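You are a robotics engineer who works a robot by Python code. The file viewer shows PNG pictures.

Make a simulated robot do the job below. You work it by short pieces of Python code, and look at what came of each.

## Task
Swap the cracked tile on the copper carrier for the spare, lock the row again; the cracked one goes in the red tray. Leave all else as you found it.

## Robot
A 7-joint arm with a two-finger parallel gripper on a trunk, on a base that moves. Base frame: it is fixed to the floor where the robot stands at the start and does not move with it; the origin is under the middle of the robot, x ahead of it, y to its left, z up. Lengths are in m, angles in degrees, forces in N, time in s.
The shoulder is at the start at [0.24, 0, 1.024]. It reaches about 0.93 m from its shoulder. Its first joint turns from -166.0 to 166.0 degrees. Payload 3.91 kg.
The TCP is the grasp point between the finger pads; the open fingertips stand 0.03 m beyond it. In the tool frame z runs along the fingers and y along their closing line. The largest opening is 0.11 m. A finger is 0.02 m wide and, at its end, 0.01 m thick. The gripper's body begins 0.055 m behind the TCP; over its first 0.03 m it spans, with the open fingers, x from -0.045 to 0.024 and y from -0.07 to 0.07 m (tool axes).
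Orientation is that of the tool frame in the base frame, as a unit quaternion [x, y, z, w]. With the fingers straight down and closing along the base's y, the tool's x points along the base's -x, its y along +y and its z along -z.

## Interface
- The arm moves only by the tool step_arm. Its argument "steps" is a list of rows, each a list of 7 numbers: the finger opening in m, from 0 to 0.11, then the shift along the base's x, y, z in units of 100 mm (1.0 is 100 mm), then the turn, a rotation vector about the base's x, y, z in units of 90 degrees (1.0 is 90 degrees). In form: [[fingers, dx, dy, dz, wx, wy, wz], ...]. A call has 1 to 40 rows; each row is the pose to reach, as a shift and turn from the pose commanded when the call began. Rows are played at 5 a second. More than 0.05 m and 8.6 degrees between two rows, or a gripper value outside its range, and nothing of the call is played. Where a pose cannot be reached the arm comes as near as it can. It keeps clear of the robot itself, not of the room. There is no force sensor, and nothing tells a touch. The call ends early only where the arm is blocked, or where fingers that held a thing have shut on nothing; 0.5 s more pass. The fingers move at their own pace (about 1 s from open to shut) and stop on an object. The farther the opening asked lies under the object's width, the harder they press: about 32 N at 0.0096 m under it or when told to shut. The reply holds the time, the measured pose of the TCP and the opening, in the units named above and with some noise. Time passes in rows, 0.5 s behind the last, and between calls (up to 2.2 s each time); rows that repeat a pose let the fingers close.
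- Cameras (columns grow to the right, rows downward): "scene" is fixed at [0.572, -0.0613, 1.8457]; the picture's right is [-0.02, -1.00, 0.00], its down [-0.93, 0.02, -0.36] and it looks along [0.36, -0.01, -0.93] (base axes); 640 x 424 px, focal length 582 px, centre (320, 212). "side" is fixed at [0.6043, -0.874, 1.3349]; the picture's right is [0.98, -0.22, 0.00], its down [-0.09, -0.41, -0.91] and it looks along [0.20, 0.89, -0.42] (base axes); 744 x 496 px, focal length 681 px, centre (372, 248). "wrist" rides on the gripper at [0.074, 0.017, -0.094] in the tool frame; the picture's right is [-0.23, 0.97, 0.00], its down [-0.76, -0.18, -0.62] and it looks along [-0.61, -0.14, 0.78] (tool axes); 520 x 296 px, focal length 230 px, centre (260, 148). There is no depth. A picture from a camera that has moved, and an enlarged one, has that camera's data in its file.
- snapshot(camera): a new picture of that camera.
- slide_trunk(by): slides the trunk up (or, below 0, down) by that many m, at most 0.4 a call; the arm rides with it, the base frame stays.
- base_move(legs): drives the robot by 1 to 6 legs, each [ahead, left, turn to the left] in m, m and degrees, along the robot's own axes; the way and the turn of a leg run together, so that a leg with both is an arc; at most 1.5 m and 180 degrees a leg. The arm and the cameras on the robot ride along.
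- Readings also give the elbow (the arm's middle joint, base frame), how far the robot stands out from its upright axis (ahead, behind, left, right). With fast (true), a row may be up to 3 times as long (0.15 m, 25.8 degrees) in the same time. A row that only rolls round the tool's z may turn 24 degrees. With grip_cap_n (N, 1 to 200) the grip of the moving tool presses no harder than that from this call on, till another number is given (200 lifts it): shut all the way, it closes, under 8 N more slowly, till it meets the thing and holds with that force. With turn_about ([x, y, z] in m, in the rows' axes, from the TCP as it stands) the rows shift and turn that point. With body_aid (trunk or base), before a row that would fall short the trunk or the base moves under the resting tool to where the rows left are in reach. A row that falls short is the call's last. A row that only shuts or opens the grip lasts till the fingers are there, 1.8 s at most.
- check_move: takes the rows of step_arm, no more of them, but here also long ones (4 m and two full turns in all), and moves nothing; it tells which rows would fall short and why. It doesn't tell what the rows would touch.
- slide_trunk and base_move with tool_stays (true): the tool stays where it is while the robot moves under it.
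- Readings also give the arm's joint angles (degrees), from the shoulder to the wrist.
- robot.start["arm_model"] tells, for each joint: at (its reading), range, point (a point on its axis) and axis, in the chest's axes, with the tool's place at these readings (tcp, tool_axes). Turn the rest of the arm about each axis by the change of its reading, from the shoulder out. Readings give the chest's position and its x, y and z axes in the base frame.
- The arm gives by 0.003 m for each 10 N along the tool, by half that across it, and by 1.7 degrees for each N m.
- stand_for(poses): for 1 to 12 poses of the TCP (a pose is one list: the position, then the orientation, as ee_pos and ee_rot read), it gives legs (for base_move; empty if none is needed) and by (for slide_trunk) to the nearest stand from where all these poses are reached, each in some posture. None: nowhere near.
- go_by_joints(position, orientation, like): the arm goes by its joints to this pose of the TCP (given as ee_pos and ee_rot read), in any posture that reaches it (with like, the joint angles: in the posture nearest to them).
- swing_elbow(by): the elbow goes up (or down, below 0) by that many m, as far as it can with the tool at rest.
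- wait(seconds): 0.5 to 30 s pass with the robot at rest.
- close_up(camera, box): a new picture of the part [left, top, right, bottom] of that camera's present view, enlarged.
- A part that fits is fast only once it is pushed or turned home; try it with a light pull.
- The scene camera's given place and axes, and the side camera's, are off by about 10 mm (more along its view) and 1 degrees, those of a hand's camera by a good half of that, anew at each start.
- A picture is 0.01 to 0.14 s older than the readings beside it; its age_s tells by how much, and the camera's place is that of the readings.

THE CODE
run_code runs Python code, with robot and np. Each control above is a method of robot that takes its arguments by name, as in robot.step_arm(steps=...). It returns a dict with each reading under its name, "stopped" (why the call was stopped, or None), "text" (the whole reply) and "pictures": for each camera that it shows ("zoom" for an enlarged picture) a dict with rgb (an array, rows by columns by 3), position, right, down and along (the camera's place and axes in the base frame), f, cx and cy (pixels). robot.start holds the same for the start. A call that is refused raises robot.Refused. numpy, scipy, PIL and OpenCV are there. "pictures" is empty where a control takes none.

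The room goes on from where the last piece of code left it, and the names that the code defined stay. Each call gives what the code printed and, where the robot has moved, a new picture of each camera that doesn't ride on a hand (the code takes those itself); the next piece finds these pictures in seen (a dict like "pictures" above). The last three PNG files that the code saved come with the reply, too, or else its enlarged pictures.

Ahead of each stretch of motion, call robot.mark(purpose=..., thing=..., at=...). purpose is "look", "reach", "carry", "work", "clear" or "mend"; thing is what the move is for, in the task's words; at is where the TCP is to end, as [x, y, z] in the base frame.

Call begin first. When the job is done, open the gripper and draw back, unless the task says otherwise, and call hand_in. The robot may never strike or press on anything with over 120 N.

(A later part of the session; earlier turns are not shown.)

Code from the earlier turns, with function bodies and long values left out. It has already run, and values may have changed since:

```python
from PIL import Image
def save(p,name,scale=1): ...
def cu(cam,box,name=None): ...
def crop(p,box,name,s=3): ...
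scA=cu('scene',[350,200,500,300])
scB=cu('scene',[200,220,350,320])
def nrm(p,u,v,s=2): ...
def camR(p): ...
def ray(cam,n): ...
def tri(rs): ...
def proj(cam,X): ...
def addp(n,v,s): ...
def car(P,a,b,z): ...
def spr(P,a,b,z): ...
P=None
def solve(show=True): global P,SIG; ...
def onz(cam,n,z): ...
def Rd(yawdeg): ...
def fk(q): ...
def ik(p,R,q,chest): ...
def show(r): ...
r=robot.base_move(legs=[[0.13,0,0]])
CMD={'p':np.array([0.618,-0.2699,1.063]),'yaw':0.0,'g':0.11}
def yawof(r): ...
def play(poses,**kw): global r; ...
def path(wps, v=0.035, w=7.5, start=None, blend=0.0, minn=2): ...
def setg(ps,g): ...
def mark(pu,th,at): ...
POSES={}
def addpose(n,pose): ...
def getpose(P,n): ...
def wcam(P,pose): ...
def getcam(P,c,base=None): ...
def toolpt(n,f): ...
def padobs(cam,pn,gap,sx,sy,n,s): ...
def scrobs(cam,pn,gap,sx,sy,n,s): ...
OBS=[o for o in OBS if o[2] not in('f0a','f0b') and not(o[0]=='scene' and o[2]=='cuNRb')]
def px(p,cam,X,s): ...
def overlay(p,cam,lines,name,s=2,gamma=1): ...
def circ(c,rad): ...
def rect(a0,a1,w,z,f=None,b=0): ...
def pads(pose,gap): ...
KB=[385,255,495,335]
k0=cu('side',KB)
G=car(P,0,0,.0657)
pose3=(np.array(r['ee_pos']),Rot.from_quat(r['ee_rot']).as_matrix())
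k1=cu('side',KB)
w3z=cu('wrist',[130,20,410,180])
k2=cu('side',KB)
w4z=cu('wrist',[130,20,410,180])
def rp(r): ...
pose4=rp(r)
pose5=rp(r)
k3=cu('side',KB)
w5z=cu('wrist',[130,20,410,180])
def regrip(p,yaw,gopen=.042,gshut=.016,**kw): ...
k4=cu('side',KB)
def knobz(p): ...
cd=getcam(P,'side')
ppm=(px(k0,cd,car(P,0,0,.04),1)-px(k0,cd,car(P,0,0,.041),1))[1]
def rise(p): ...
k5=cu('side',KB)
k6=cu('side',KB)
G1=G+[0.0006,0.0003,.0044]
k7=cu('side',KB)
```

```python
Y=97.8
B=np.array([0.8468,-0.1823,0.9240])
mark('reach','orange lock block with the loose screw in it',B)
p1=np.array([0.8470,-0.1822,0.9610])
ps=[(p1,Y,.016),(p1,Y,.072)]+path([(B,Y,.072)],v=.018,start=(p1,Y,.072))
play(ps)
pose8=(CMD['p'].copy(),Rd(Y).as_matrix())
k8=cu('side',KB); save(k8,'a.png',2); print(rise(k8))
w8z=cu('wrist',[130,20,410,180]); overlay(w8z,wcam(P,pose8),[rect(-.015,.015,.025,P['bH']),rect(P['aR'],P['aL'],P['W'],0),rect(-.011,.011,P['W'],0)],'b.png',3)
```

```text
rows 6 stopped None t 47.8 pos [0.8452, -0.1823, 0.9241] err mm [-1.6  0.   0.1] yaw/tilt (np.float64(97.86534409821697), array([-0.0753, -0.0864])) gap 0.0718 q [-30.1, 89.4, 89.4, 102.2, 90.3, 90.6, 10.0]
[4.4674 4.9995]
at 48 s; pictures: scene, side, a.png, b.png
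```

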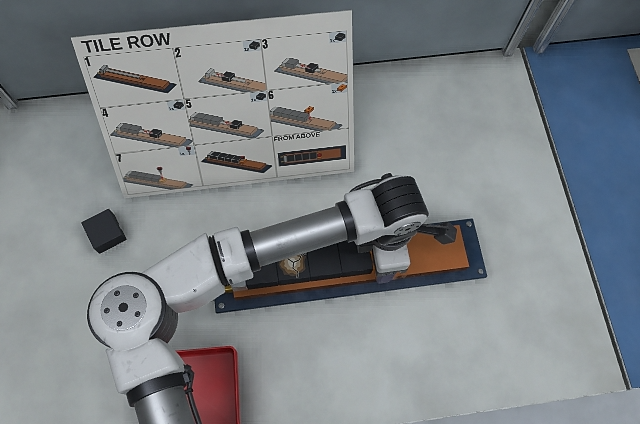

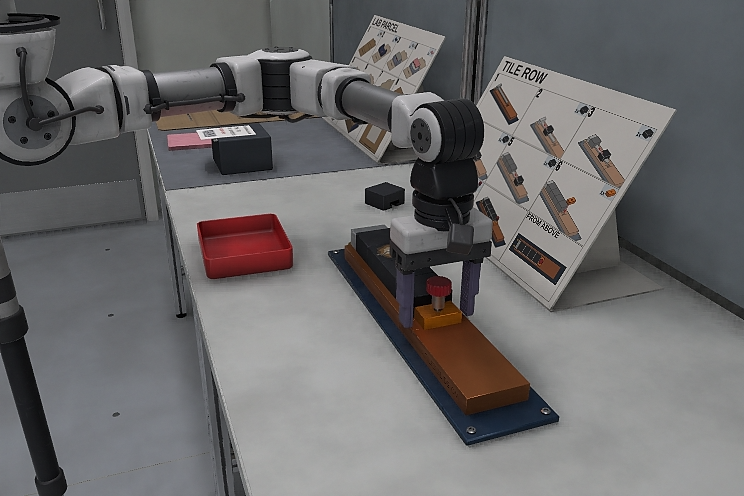

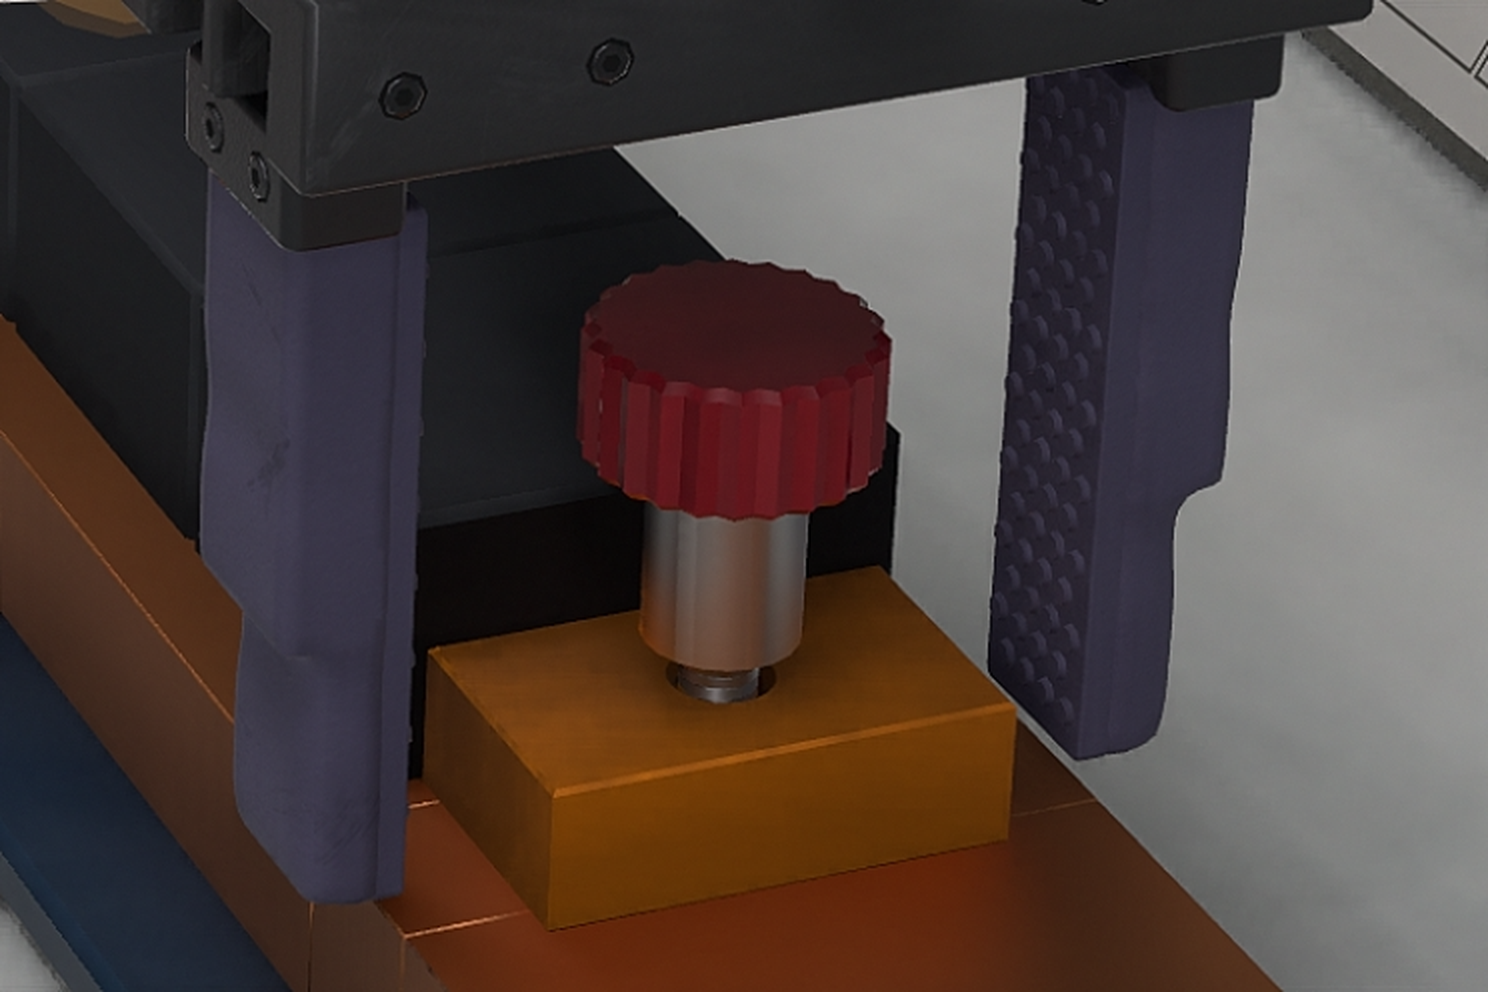

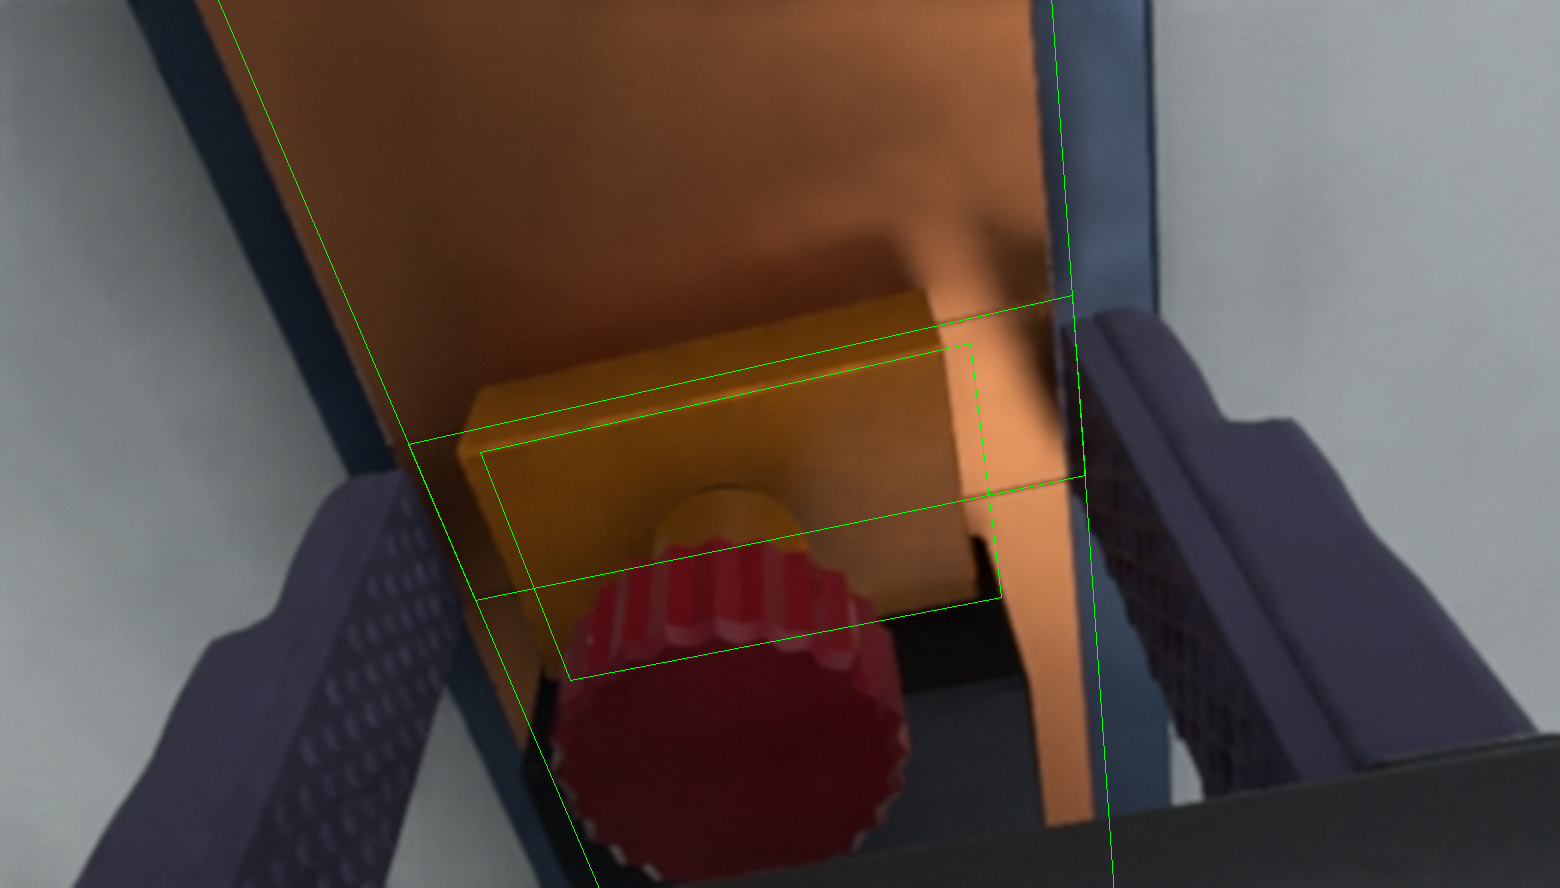

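```python
def addpose(n,pose,st=.0008):
    POSES[n]=pose
    for i in range(3): addp(f'{n}_t{i}',0,st); addp(f'{n}_r{i}',0,.002)
for n in ('p0','p1','p2'): addpose(n,POSES[n])
addpose('p3',pose3);addpose('p4',pose4);addpose('p5',pose5);addpose('p8',rp(r))
for pn,im,s,pts in (('p8',w8z,3,{'seamF2':(391,443),'seamN2':(1054,298),'seamN1':(1066,479)}),
  ('p3',w3z,2,{'seamN1':(316,124),'seamN2':(298,232)}),
  ('p4',w4z,2,{'seamN2':(674,133),'seamN1':(683,241),'seamF2':(297,220),'blkNRb':(602,129),'blkFRb':(351,188),'blkFR':(341,219)}),
  ('p5',w5z,2,{'seamF1':(671,127),'seamF2':(684,235)})):
    for k,uv in pts.items(): OBS.append(('wrist',pn,k,nrm(im,*uv,s),.002))
padobs('side','p8',.072,1,-1,nrm(k8,1078,760),.0004);padobs('side','p8',.072,-1,-1,nrm(k8,988,679),.0004);padobs('side','p8',.072,1,1,nrm(k8,401,896),.0004)
padobs('side','p4',.0283,1,-1,nrm(k2,909,509),.0004);padobs('side','p4',.0283,1,1,nrm(k2,628,565),.0004)
padobs('side','p5',.0283,-1,1,nrm(k3,914,508),.0004);padobs('side','p5',.0283,-1,-1,nrm(k3,624,558),.0004)
padobs('side','p3',.0283,-1,-1,nrm(k1,722,586),.0004)
solve(); print(np.degrees(P['yaw'])); print(getpose(P,'p8')[0],CMD['p'])
```

```text
rms 0.5241287644920862
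  big wrist knob [0.4139 2.278 ]
  big wrist blkFR [-0.0928 -2.0003]
  big side p8pad-1-1 [ 0.0288 -2.0545]
scene_t0=0.0015(0.0028); scene_r0=-0.0026(0.0029); scene_t1=0.0086(0.0029); scene_r1=0.0147(0.0029); scene_t2=0.0003(0.0028); scene_r2=-0.0190(0.0021); side_t0=0.0006(0.0016); side_r0=-0.0028(0.0014); side_t1=0.0069(0.0015); side_r1=0.0043(0.0020); side_t2=0.0064(0.0018); side_r2=-0.0035(0.0015); wrist_t0=-0.0021(0.0005); wrist_r0=0.0020(0.0028); wrist_t1=0.0092(0.0007); wrist_r1=-0.0051(0.0030); wrist_t2=-0.0004(0.0009); wrist_r2=0.0036(0.0018); x0=0.8465(0.0004); y0=-0.1822(0.0004); z0=0.8896(0.0011); yaw=0.1341(0.0022); W=0.0378(0.0001); aR=-0.1511(0.0004); aL=0.2485(0.0008); Hc=0.0218(0.0003); bB=0.0441(0.0002); aBR=-0.1750(0.0005); aBL=0.2729(0.0009); zB=-0.0191(0.0003); zK=0.0488(0.0004); bW=0.0249(0.0001); bA=0.0150(0.0001); bH=0.0155(0.0002); s1=0.0110(0.0001); tH=0.0302(0.0003); sx=0.8960(0.0011); sy=0.2921(0.0017); syaw=0.5289(0.0046); zt=-0.0300(0.0007); tL=0.0259(0.0002); tW=0.0277(0.0002); fw=0.0096(0.0001); fz=0.0302(0.0010); cracka=0.1443(0.0006); crackb=0.0002(0.0003); crackNa=0.1414(0.0005); crackNb=-0.0264(0.0003); crackFa=0.1566(0.0006); crackFb=0.0262(0.0003); p0_t0=0.0001(0.0007); p0_r0=0.0000(0.0018); p0_t1=-0.0001(0.0008); p0_r1=0.0002(0.0019); p0_t2=-0.0002(0.0006); p0_r2=0.0003(0.0017); p1_t0=-0.0002(0.0005); p1_r0=-0.0001(0.0018); p1_t1=-0.0000(0.0006); p1_r1=-0.0007(0.0018); p1_t2=0.0002(0.0005); p1_r2=-0.0003(0.0018); p2_t0=0.0007(0.0004); p2_r0=0.0010(0.0018); p2_t1=0.0000(0.0004); p2_r1=0.0001(0.0017); p2_t2=-0.0004(0.0004); p2_r2=-0.0014(0.0018); fg=0.0009(0.0001); ksx=0.0055(0.0001); ksy=0.0156(0.0008); ksz=-0.0481(0.0011); p3_t0=-0.0001(0.0004); p3_r0=-0.0001(0.0020); p3_t1=0.0001(0.0004); p3_r1=0.0002(0.0020); p3_t2=0.0008(0.0004);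 p3_r2=0.0001(0.0020); p4_t0=-0.0002(0.0004); p4_r0=0.0003(0.0020); p4_t1=0.0002(0.0004); p4_r1=0.0004(0.0019); p4_t2=0.0007(0.0004); p4_r2=0.0001(0.0018); p5_t0=-0.0006(0.0004); p5_r0=-0.0000(0.0020); p5_t1=-0.0003(0.0004); p5_r1=0.0007(0.0019); p5_t2=-0.0003(0.0004); p5_r2=0.0003(0.0020); p8_t0=0.0003(0.0004); p8_r0=-0.0003(0.0020); p8_t1=0.0001(0.0004); p8_r1=0.0002(0.0019); p8_t2=-0.0007(0.0004); p8_r2=0.0004(0.0018)
7.682675824533529
[ 0.8455 -0.1822  0.9234] [ 0.8468 -0.1823  0.924 ]
at 48 s; pictures: none, as the robot has not moved
```

```python
CMD['p']=getpose(P,'p8')[0].copy(); Y=97.7
B=car(P,0,0.0002,.0335)
mark('carry','orange lock block with its screw, to a free spot on the table',car(P,0,-.13,.0095))
play([(B,Y,.072),(B,Y,.036)]+path([(B+[0,0,.012],Y,.036)],v=.006,start=(B,Y,.036)))
k9=cu('side',KB); save(k9,'a.png',2); print(rise(k9))
w9z=cu('wrist',[130,20,410,180]); save(w9z,'b.png',2)
```

```text
rows 6 stopped None t 49.7 pos [0.8479, -0.182, 0.9349] err mm [ 1.2  0.2 -0.2] yaw/tilt (np.float64(97.86530302947519), array([ 0.0111, -0.1617])) gap 0.0491 q [-30.0, 90.4, 88.4, 101.9, 89.2, 91.4, 10.2]
[11.7616 12.1718]
at 50 s; pictures: scene, side, a.png, b.png
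```

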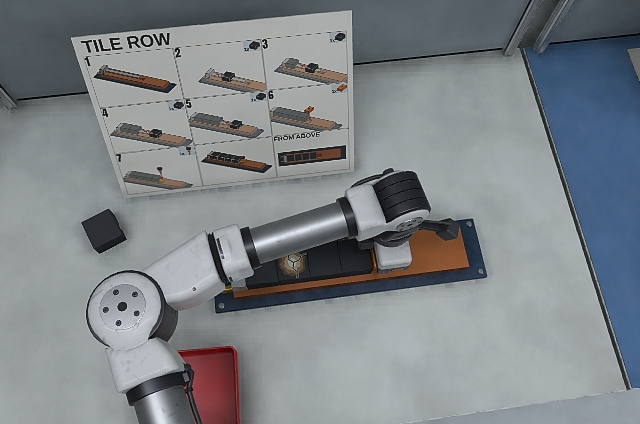

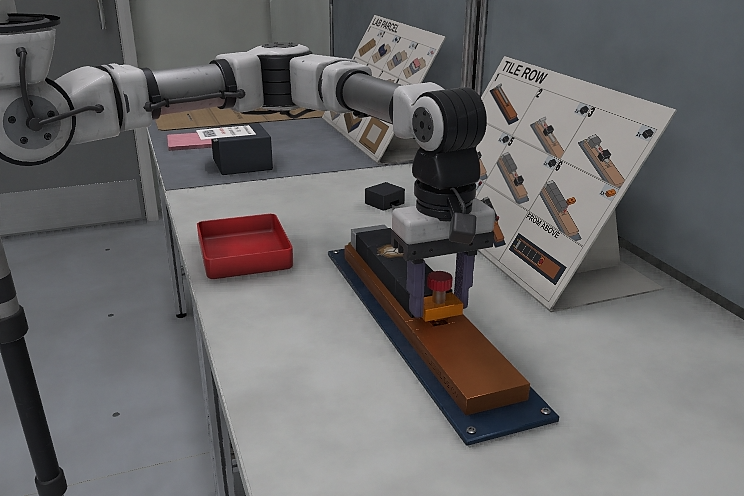

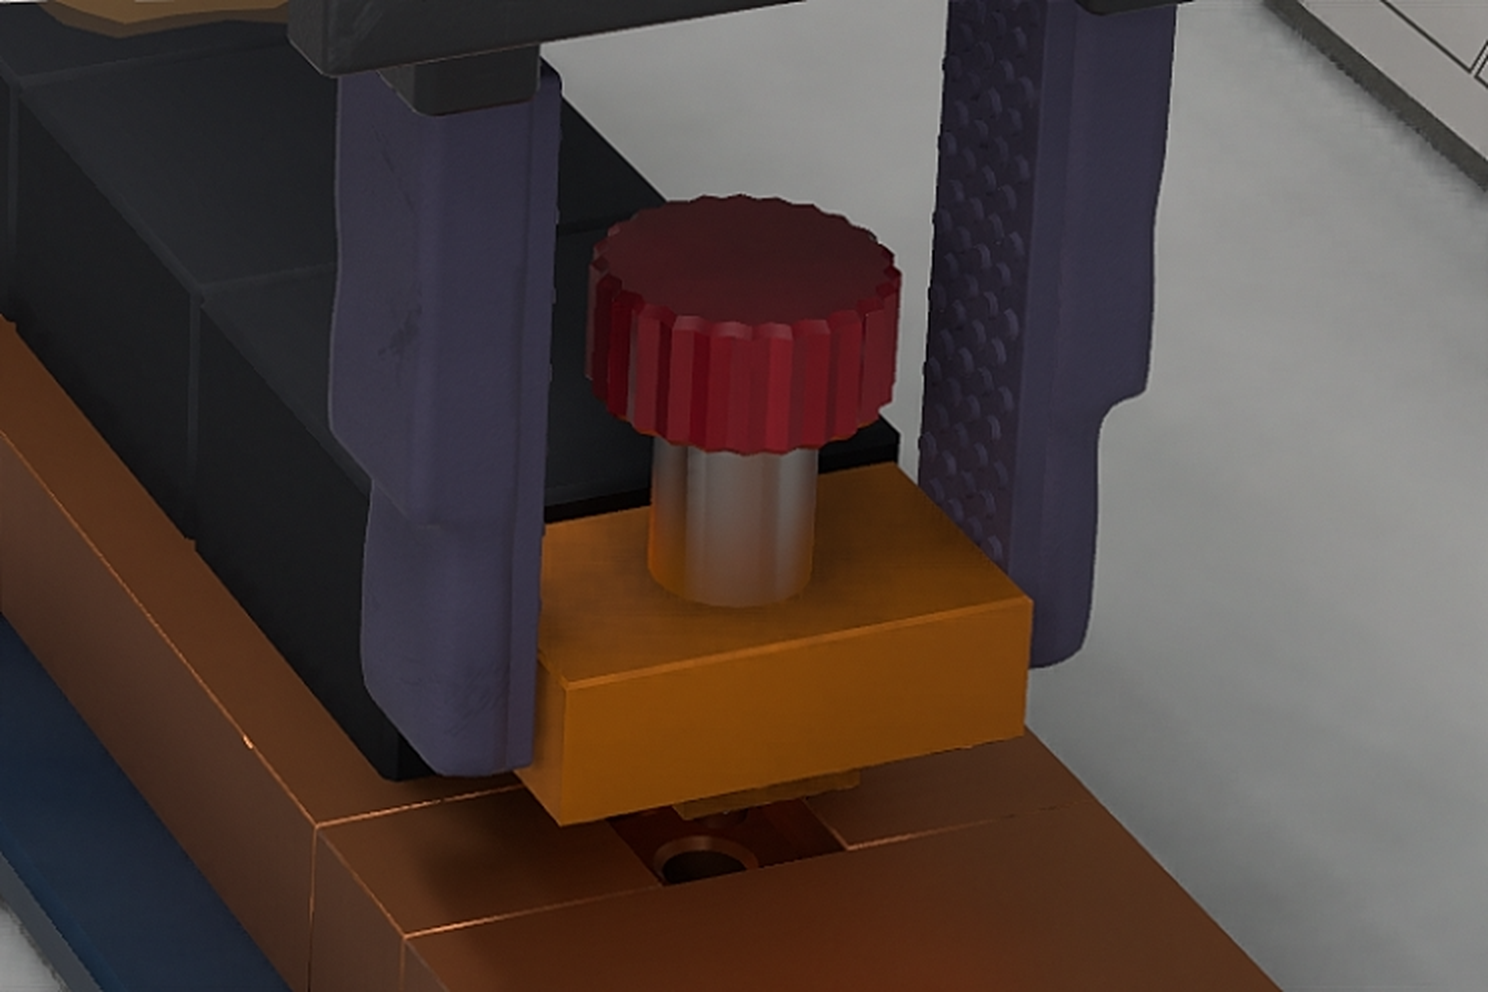

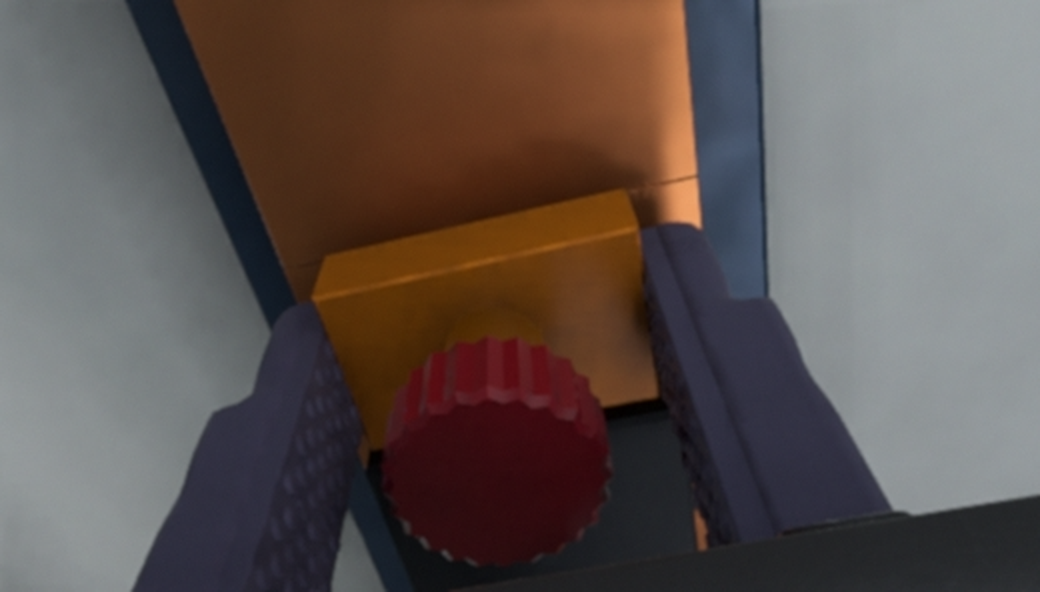

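```python
def tocar(X):
    c,s=np.cos(P['yaw']),np.sin(P['yaw']); d=np.asarray(X)-[P['x0'],P['y0'],P['z0']]
    return np.array([-d[0]*s+d[1]*c,d[0]*c+d[1]*s,d[2]])
def ona(cam,n,a,ax=0):
    o,d=ray(cam,n); A=tocar(o); D=tocar(o+d)-A; return A+D*(a-A[ax])/D[ax]
cd=getcam(P,'side'); cs=getcam(P,'scene')
for nm,uv,a in (('blk bot N',(561,826),-.015),('blk bot F',(1024,736),-.015),('top N',(567,688),-.015),('top F',(1032,599),-.015),('key N',(684,817),-.010),('key F',(860,783),-.010),('tip',(727,823),-.003)):
    print(nm,ona(cd,nrm(k9,*uv),a))
print('pocket',ona(cd,nrm(k9,849,849),0,2),ona(cd,nrm(k9,662,885),0,2),'hole',ona(cd,nrm(k9,706,864),0))
save(cu('side',[410,300,470,340]),'a.png',2)
```

```text
blk bot N [-0.015  -0.0235  0.0117]
blk bot F [-0.015   0.0266  0.0116]
top N [-0.015  -0.0235  0.0271]
top F [-0.015   0.0264  0.0272]
key N [-0.01   -0.0077  0.0066]
key F [-0.01    0.0114  0.0066]
tip [-0.003   0.0006  0.0002]
pocket [-0.0113  0.01    0.    ] [-0.0111 -0.0103  0.    ] hole [ 0.      0.     -0.0061]
at 50 s; pictures: a.png
```

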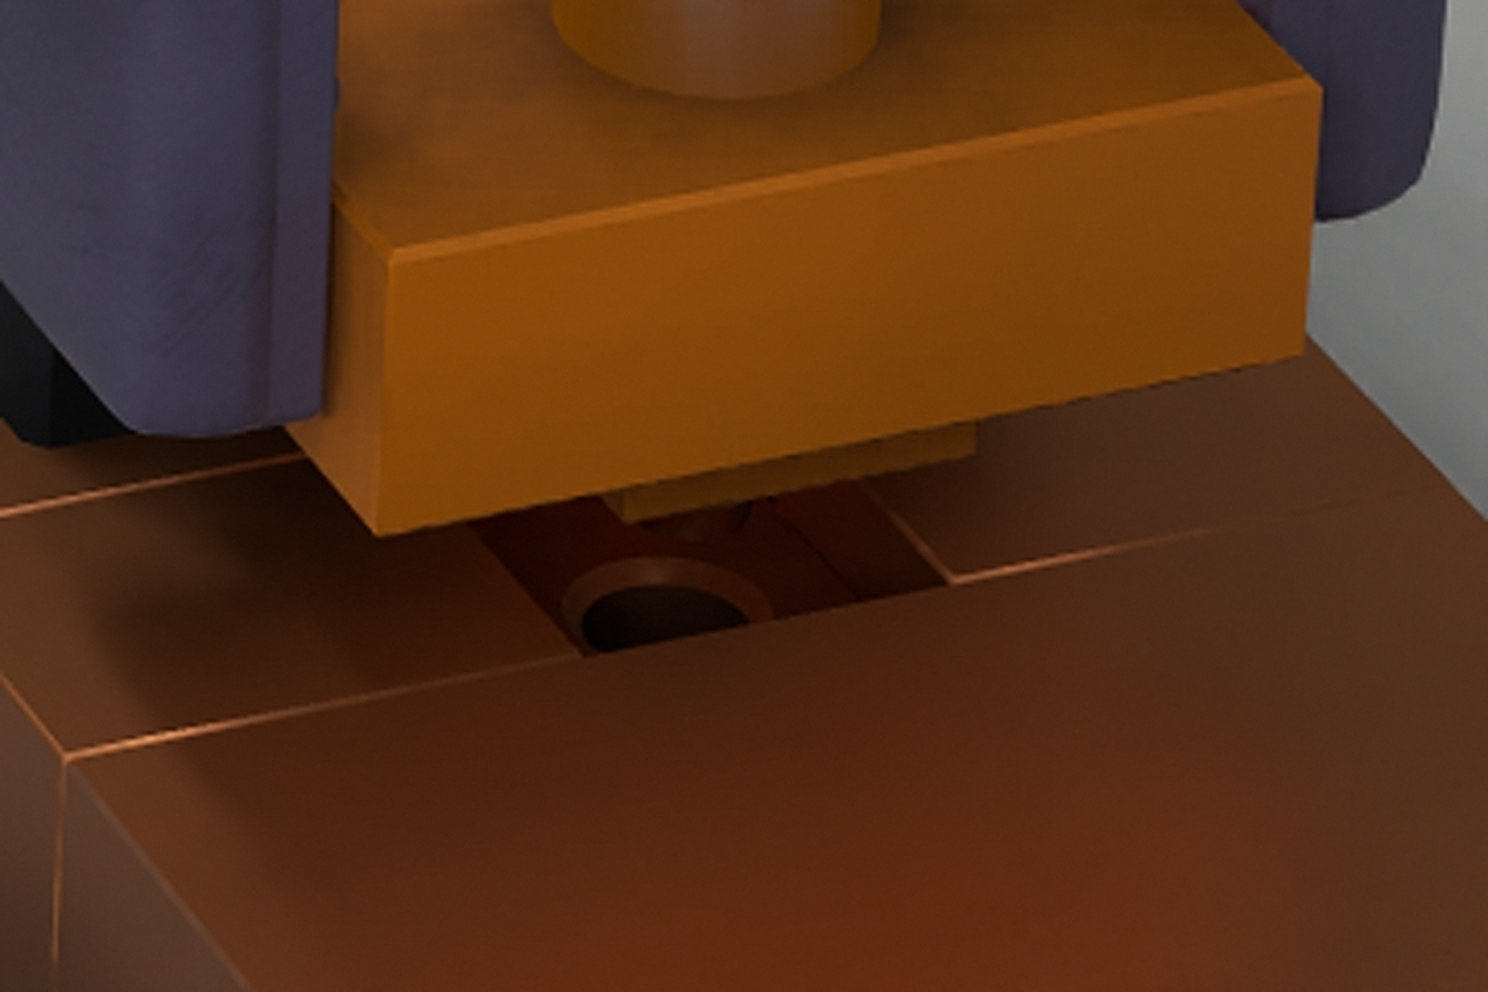

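```python
PK=car(P,-.005,-.13,.0085)
mark('carry','orange lock block with its screw, to a free spot on the table',PK)
ps=path([(car(P,-.005,0,.066),Y,.036),(car(P,-.005,-.13,.066),Y,.036),(PK+[0,0,.012],Y,.036)],v=.025,blend=.7)
ps+=path([(PK,Y,.036)],v=.006,start=ps[-1])
play(ps)
PB=[280,285,400,365]
k10=cu('side',PB); save(k10,'a.png',2)
w10z=cu('wrist',[130,20,410,180]); save(w10z,'b.png',2)
```

```text
rows 14 stopped None t 53.0 pos [0.7194, -0.2056, 0.8996] err mm [ 1.1 -1.1  1.5] yaw/tilt (np.float64(97.86535006582663), array([ 0.0222, -0.3233])) gap 0.0491 q [-31.3, 88.5, 92.6, 123.6, 92.7, 88.5, -10.2]
at 53 s; pictures: scene, side, a.png, b.png
```

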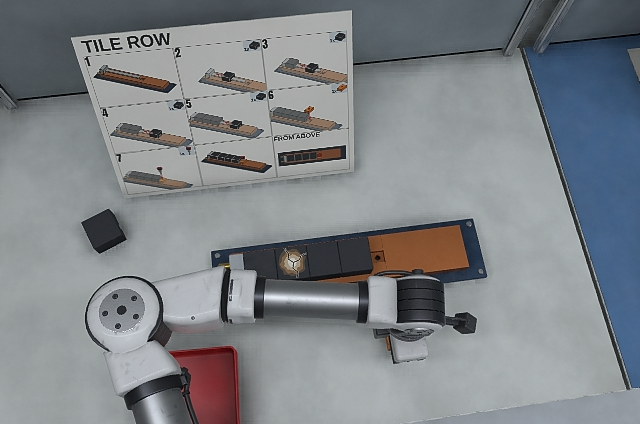

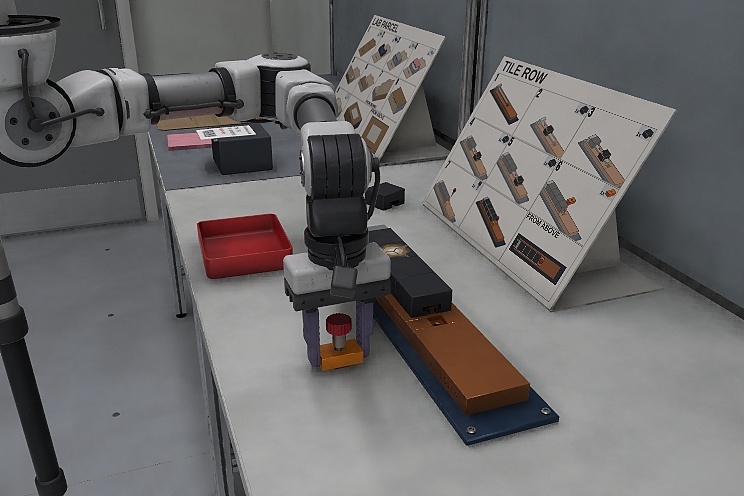

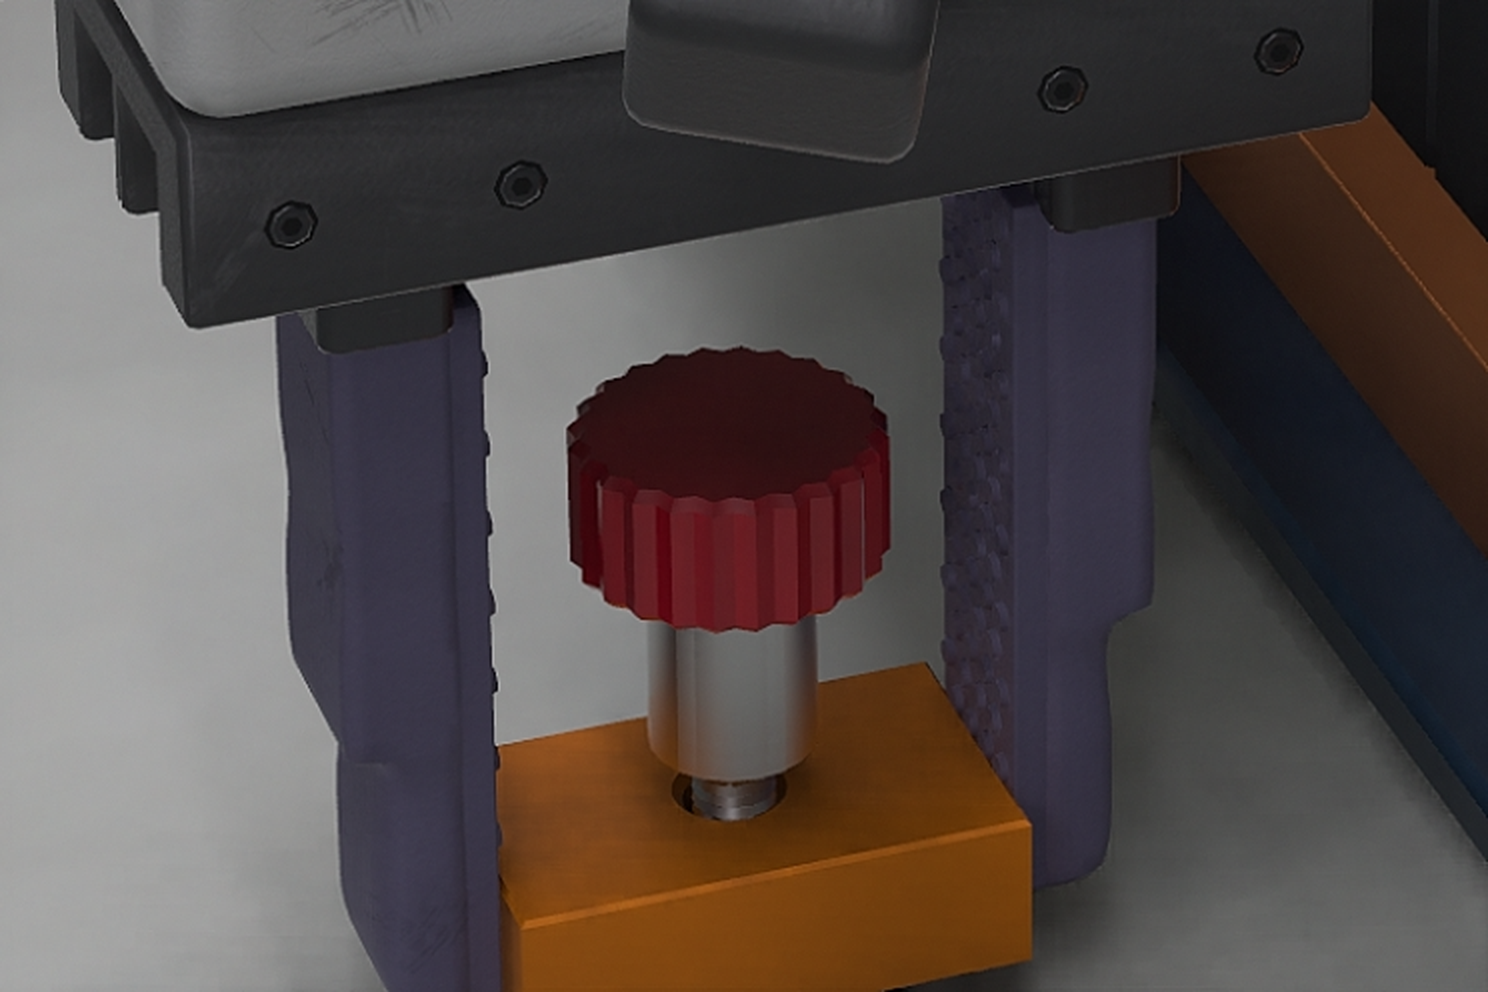

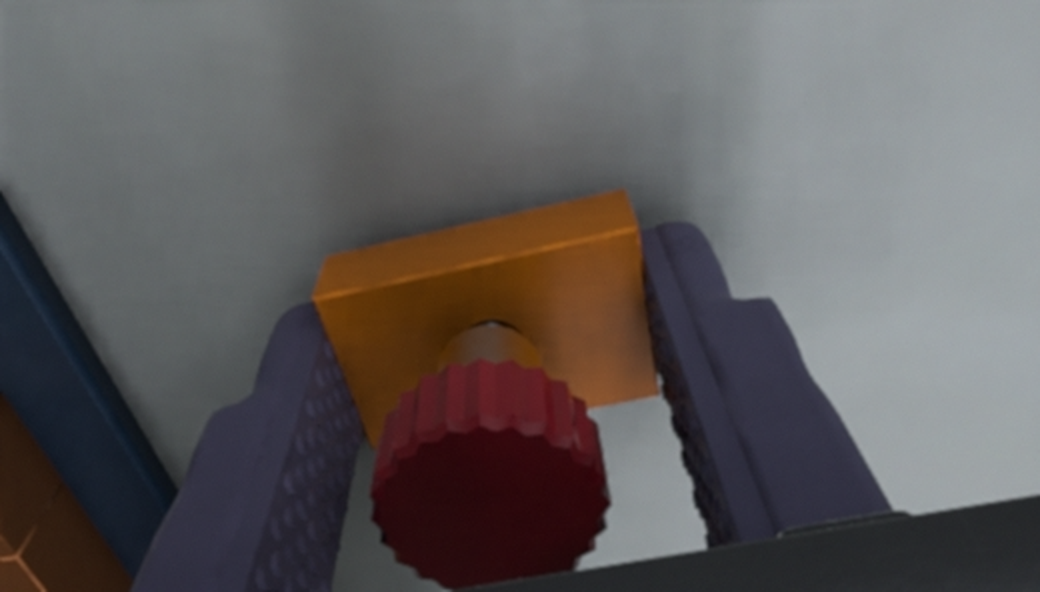

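```python
def saveg(p,name,s=2,g=.6):
    im=Image.fromarray((255*(p['rgb']/255.)**g).astype(np.uint8)); im.resize((im.width*s,im.height*s),Image.LANCZOS).save(name)
k11=cu('side',[290,315,400,390]); save(k11,'a.png',2)
k12=cu('side',KB); saveg(k12,'b.png')
s12=cu('scene',[300,220,410,290]); saveg(s12,'c.png')
print(ona(cd,nrm(k10,729,790),-.005),ona(cd,nrm(k10,733,737),-.005))
for uv in ((370,280),(636,245),(903,210),(1167,179),(398,550),(668,515),(936,484),(1203,450)): print(ona(cs,nrm(scB,*uv),.030,2))
for uv in ((155,315),(200,582)): print(ona(cs,nrm(scA,*uv),.030,2))
```

```text
[-0.005  -0.1294 -0.0091] [-0.005  -0.1289 -0.0033]
[0.2244 0.0271 0.03  ]
[0.1725 0.0273 0.03  ]
[0.12   0.0276 0.03  ]
[0.0678 0.0271 0.03  ]
[ 0.2241 -0.027   0.03  ]
[ 0.1724 -0.0271  0.03  ]
[ 0.1209 -0.0278  0.03  ]
[ 0.069 -0.028  0.03 ]
[0.0159 0.0273 0.03  ]
[ 0.0164 -0.0274  0.03  ]
at 53 s; pictures: a.png, b.png, c.png
```

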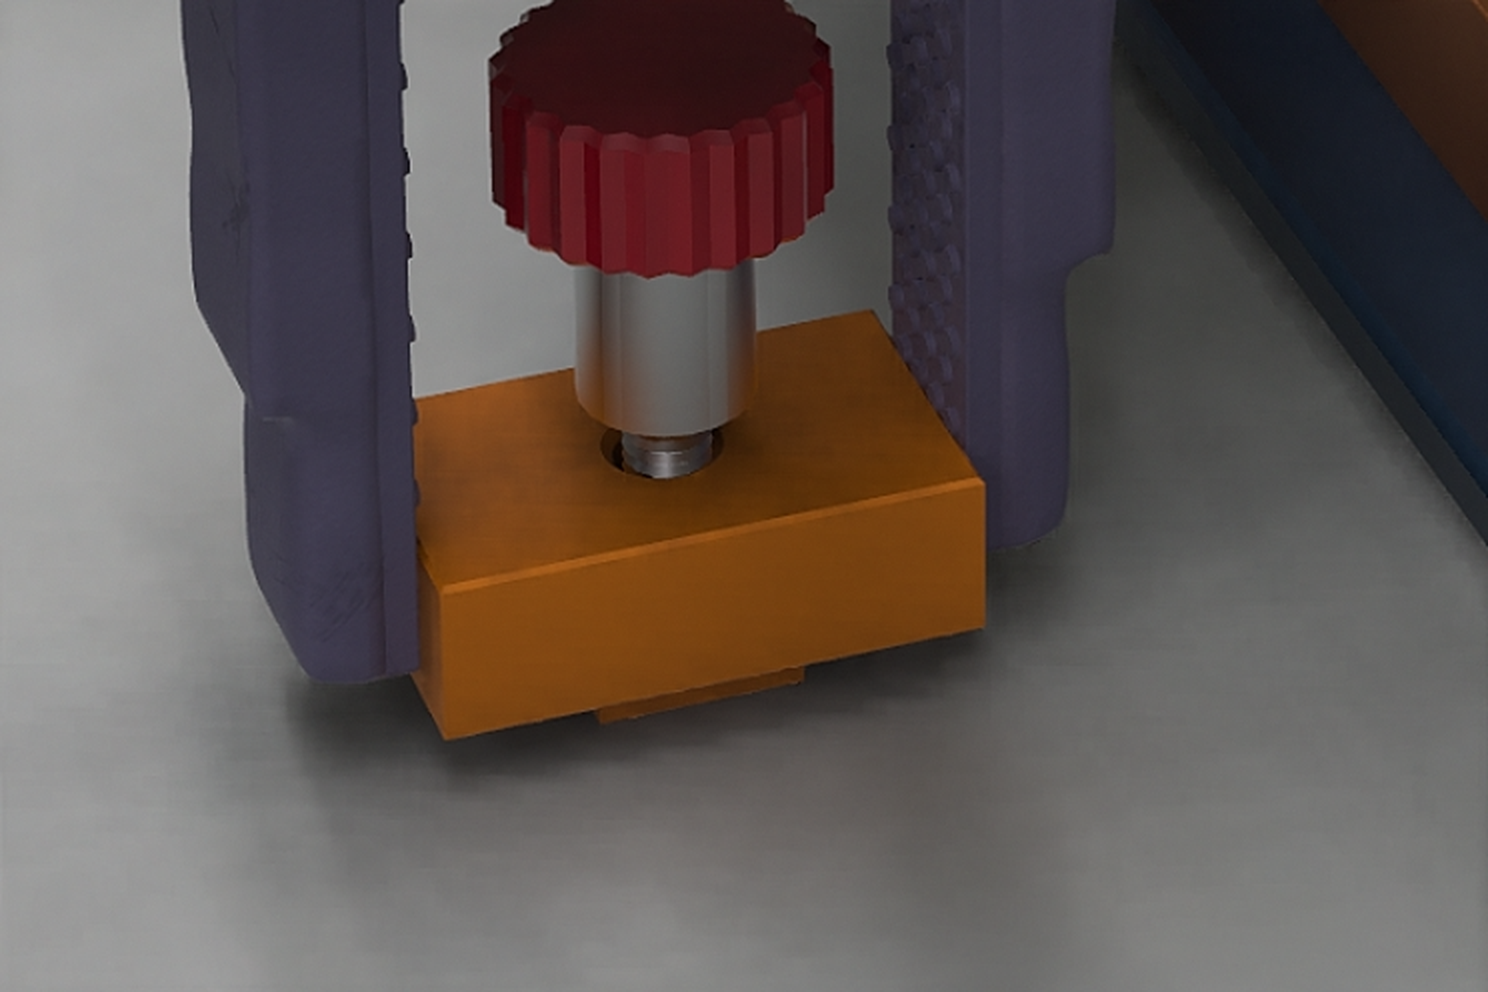

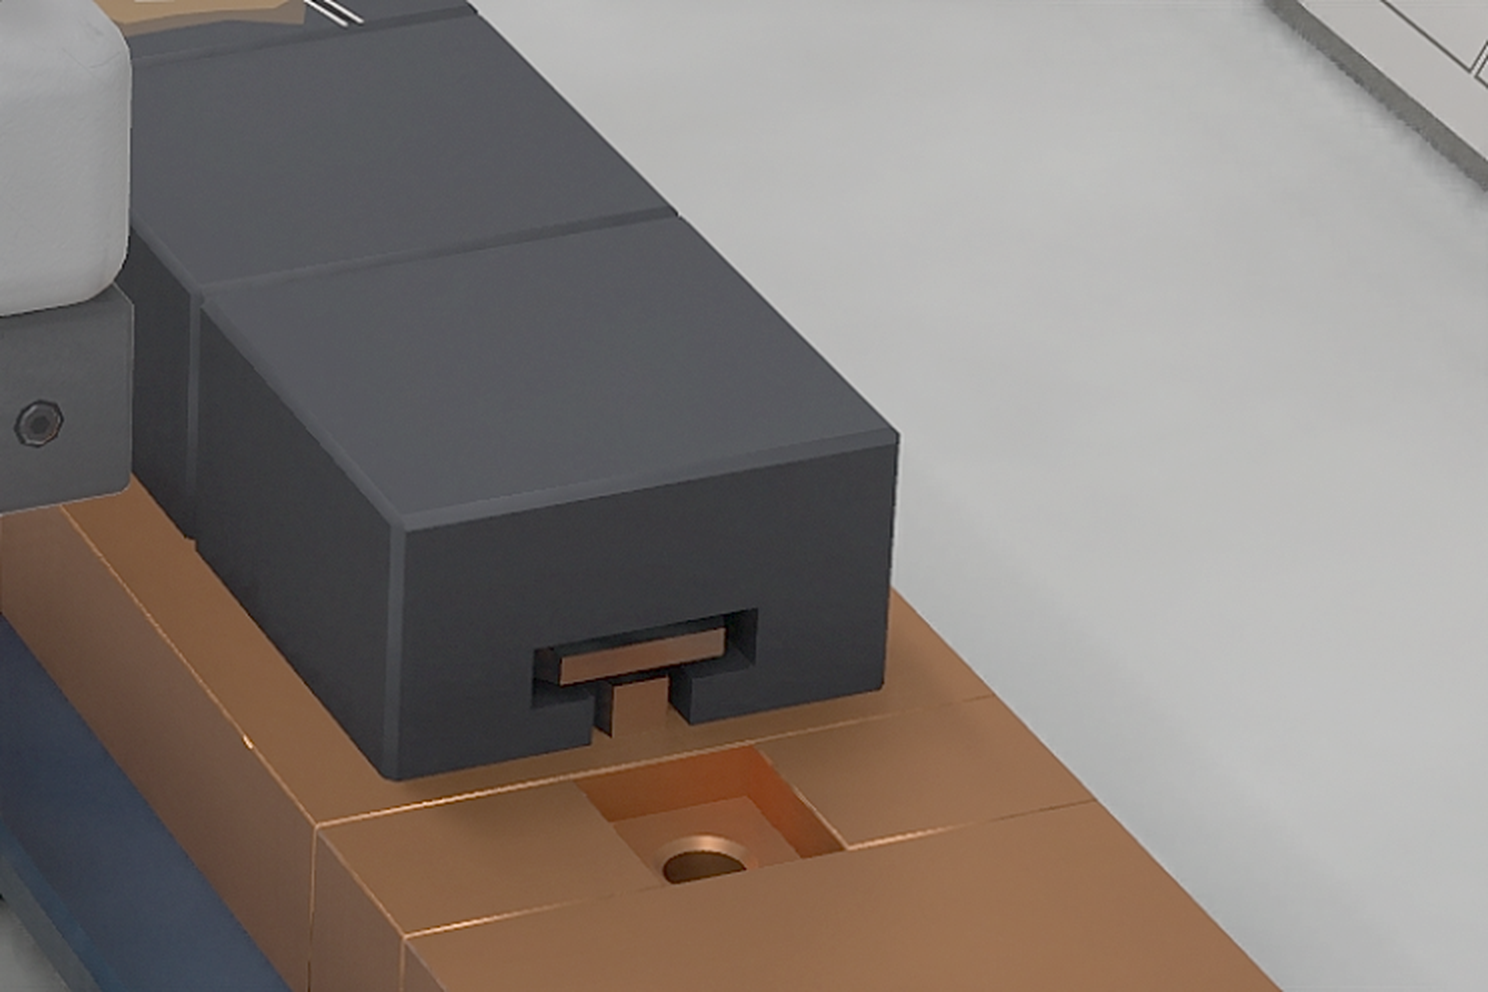

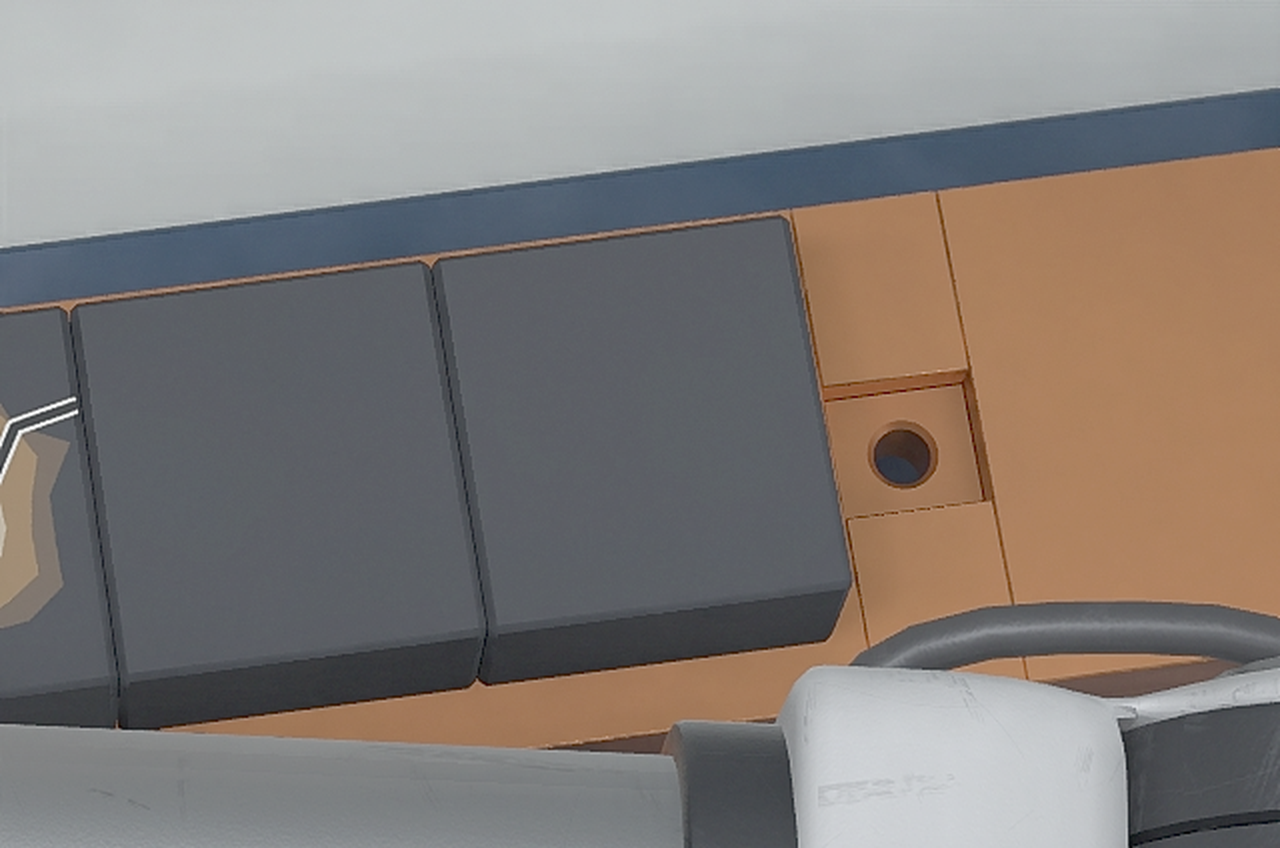

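```python
PK2=PK-[0,0,.0005]
mark('clear','orange lock block',car(P,-.005,-.13,.085))
play([(PK2,Y,.036),(PK2,Y,.076)])
T=car(P,.146,0,.038)
mark('reach','cracked tile',T)
ps=path([(car(P,-.005,-.13,.088),Y,.076),(car(P,.146,0,.088),Y,.076),(car(P,.146,0,.062),Y,.076)],v=.03,blend=.6)
ps+=path([(T,Y,.076)],v=.016,start=ps[-1])
play(ps)
k13=cu('side',[290,220,470,380]); saveg(k13,'a.png',2,.8)
def cmdpose(): return (CMD['p'].copy(),Rd(CMD['yaw']).as_matrix())
w13z=cu('wrist',[130,20,410,180]); overlay(w13z,wcam(P,cmdpose()),[rect(P['aR'],P['aL'],P['W'],0),rect(.1203,.1723,.028,.030)],'b.png',3,.7)
```

```text
rows 2 stopped None t 53.9 pos [0.718, -0.2047, 0.8993] err mm [-0.3 -0.2  1.7] yaw/tilt (np.float64(97.86514846523802), array([ 0.0975, -0.2369])) gap 0.0761 q [-31.3, 88.4, 92.7, 123.6, 92.8, 88.5, -10.2]
rows 16 stopped None t 57.4 pos [0.8278, -0.0373, 0.928] err mm [0.9 0.2 0.4] yaw/tilt (np.float64(97.86534409821697), array([-0.0753, -0.0864])) gap 0.0761 q [-51.8, 88.7, 87.5, 112.8, 90.1, 92.8, 21.2]
at 57 s; pictures: scene, side, a.png, b.png
```

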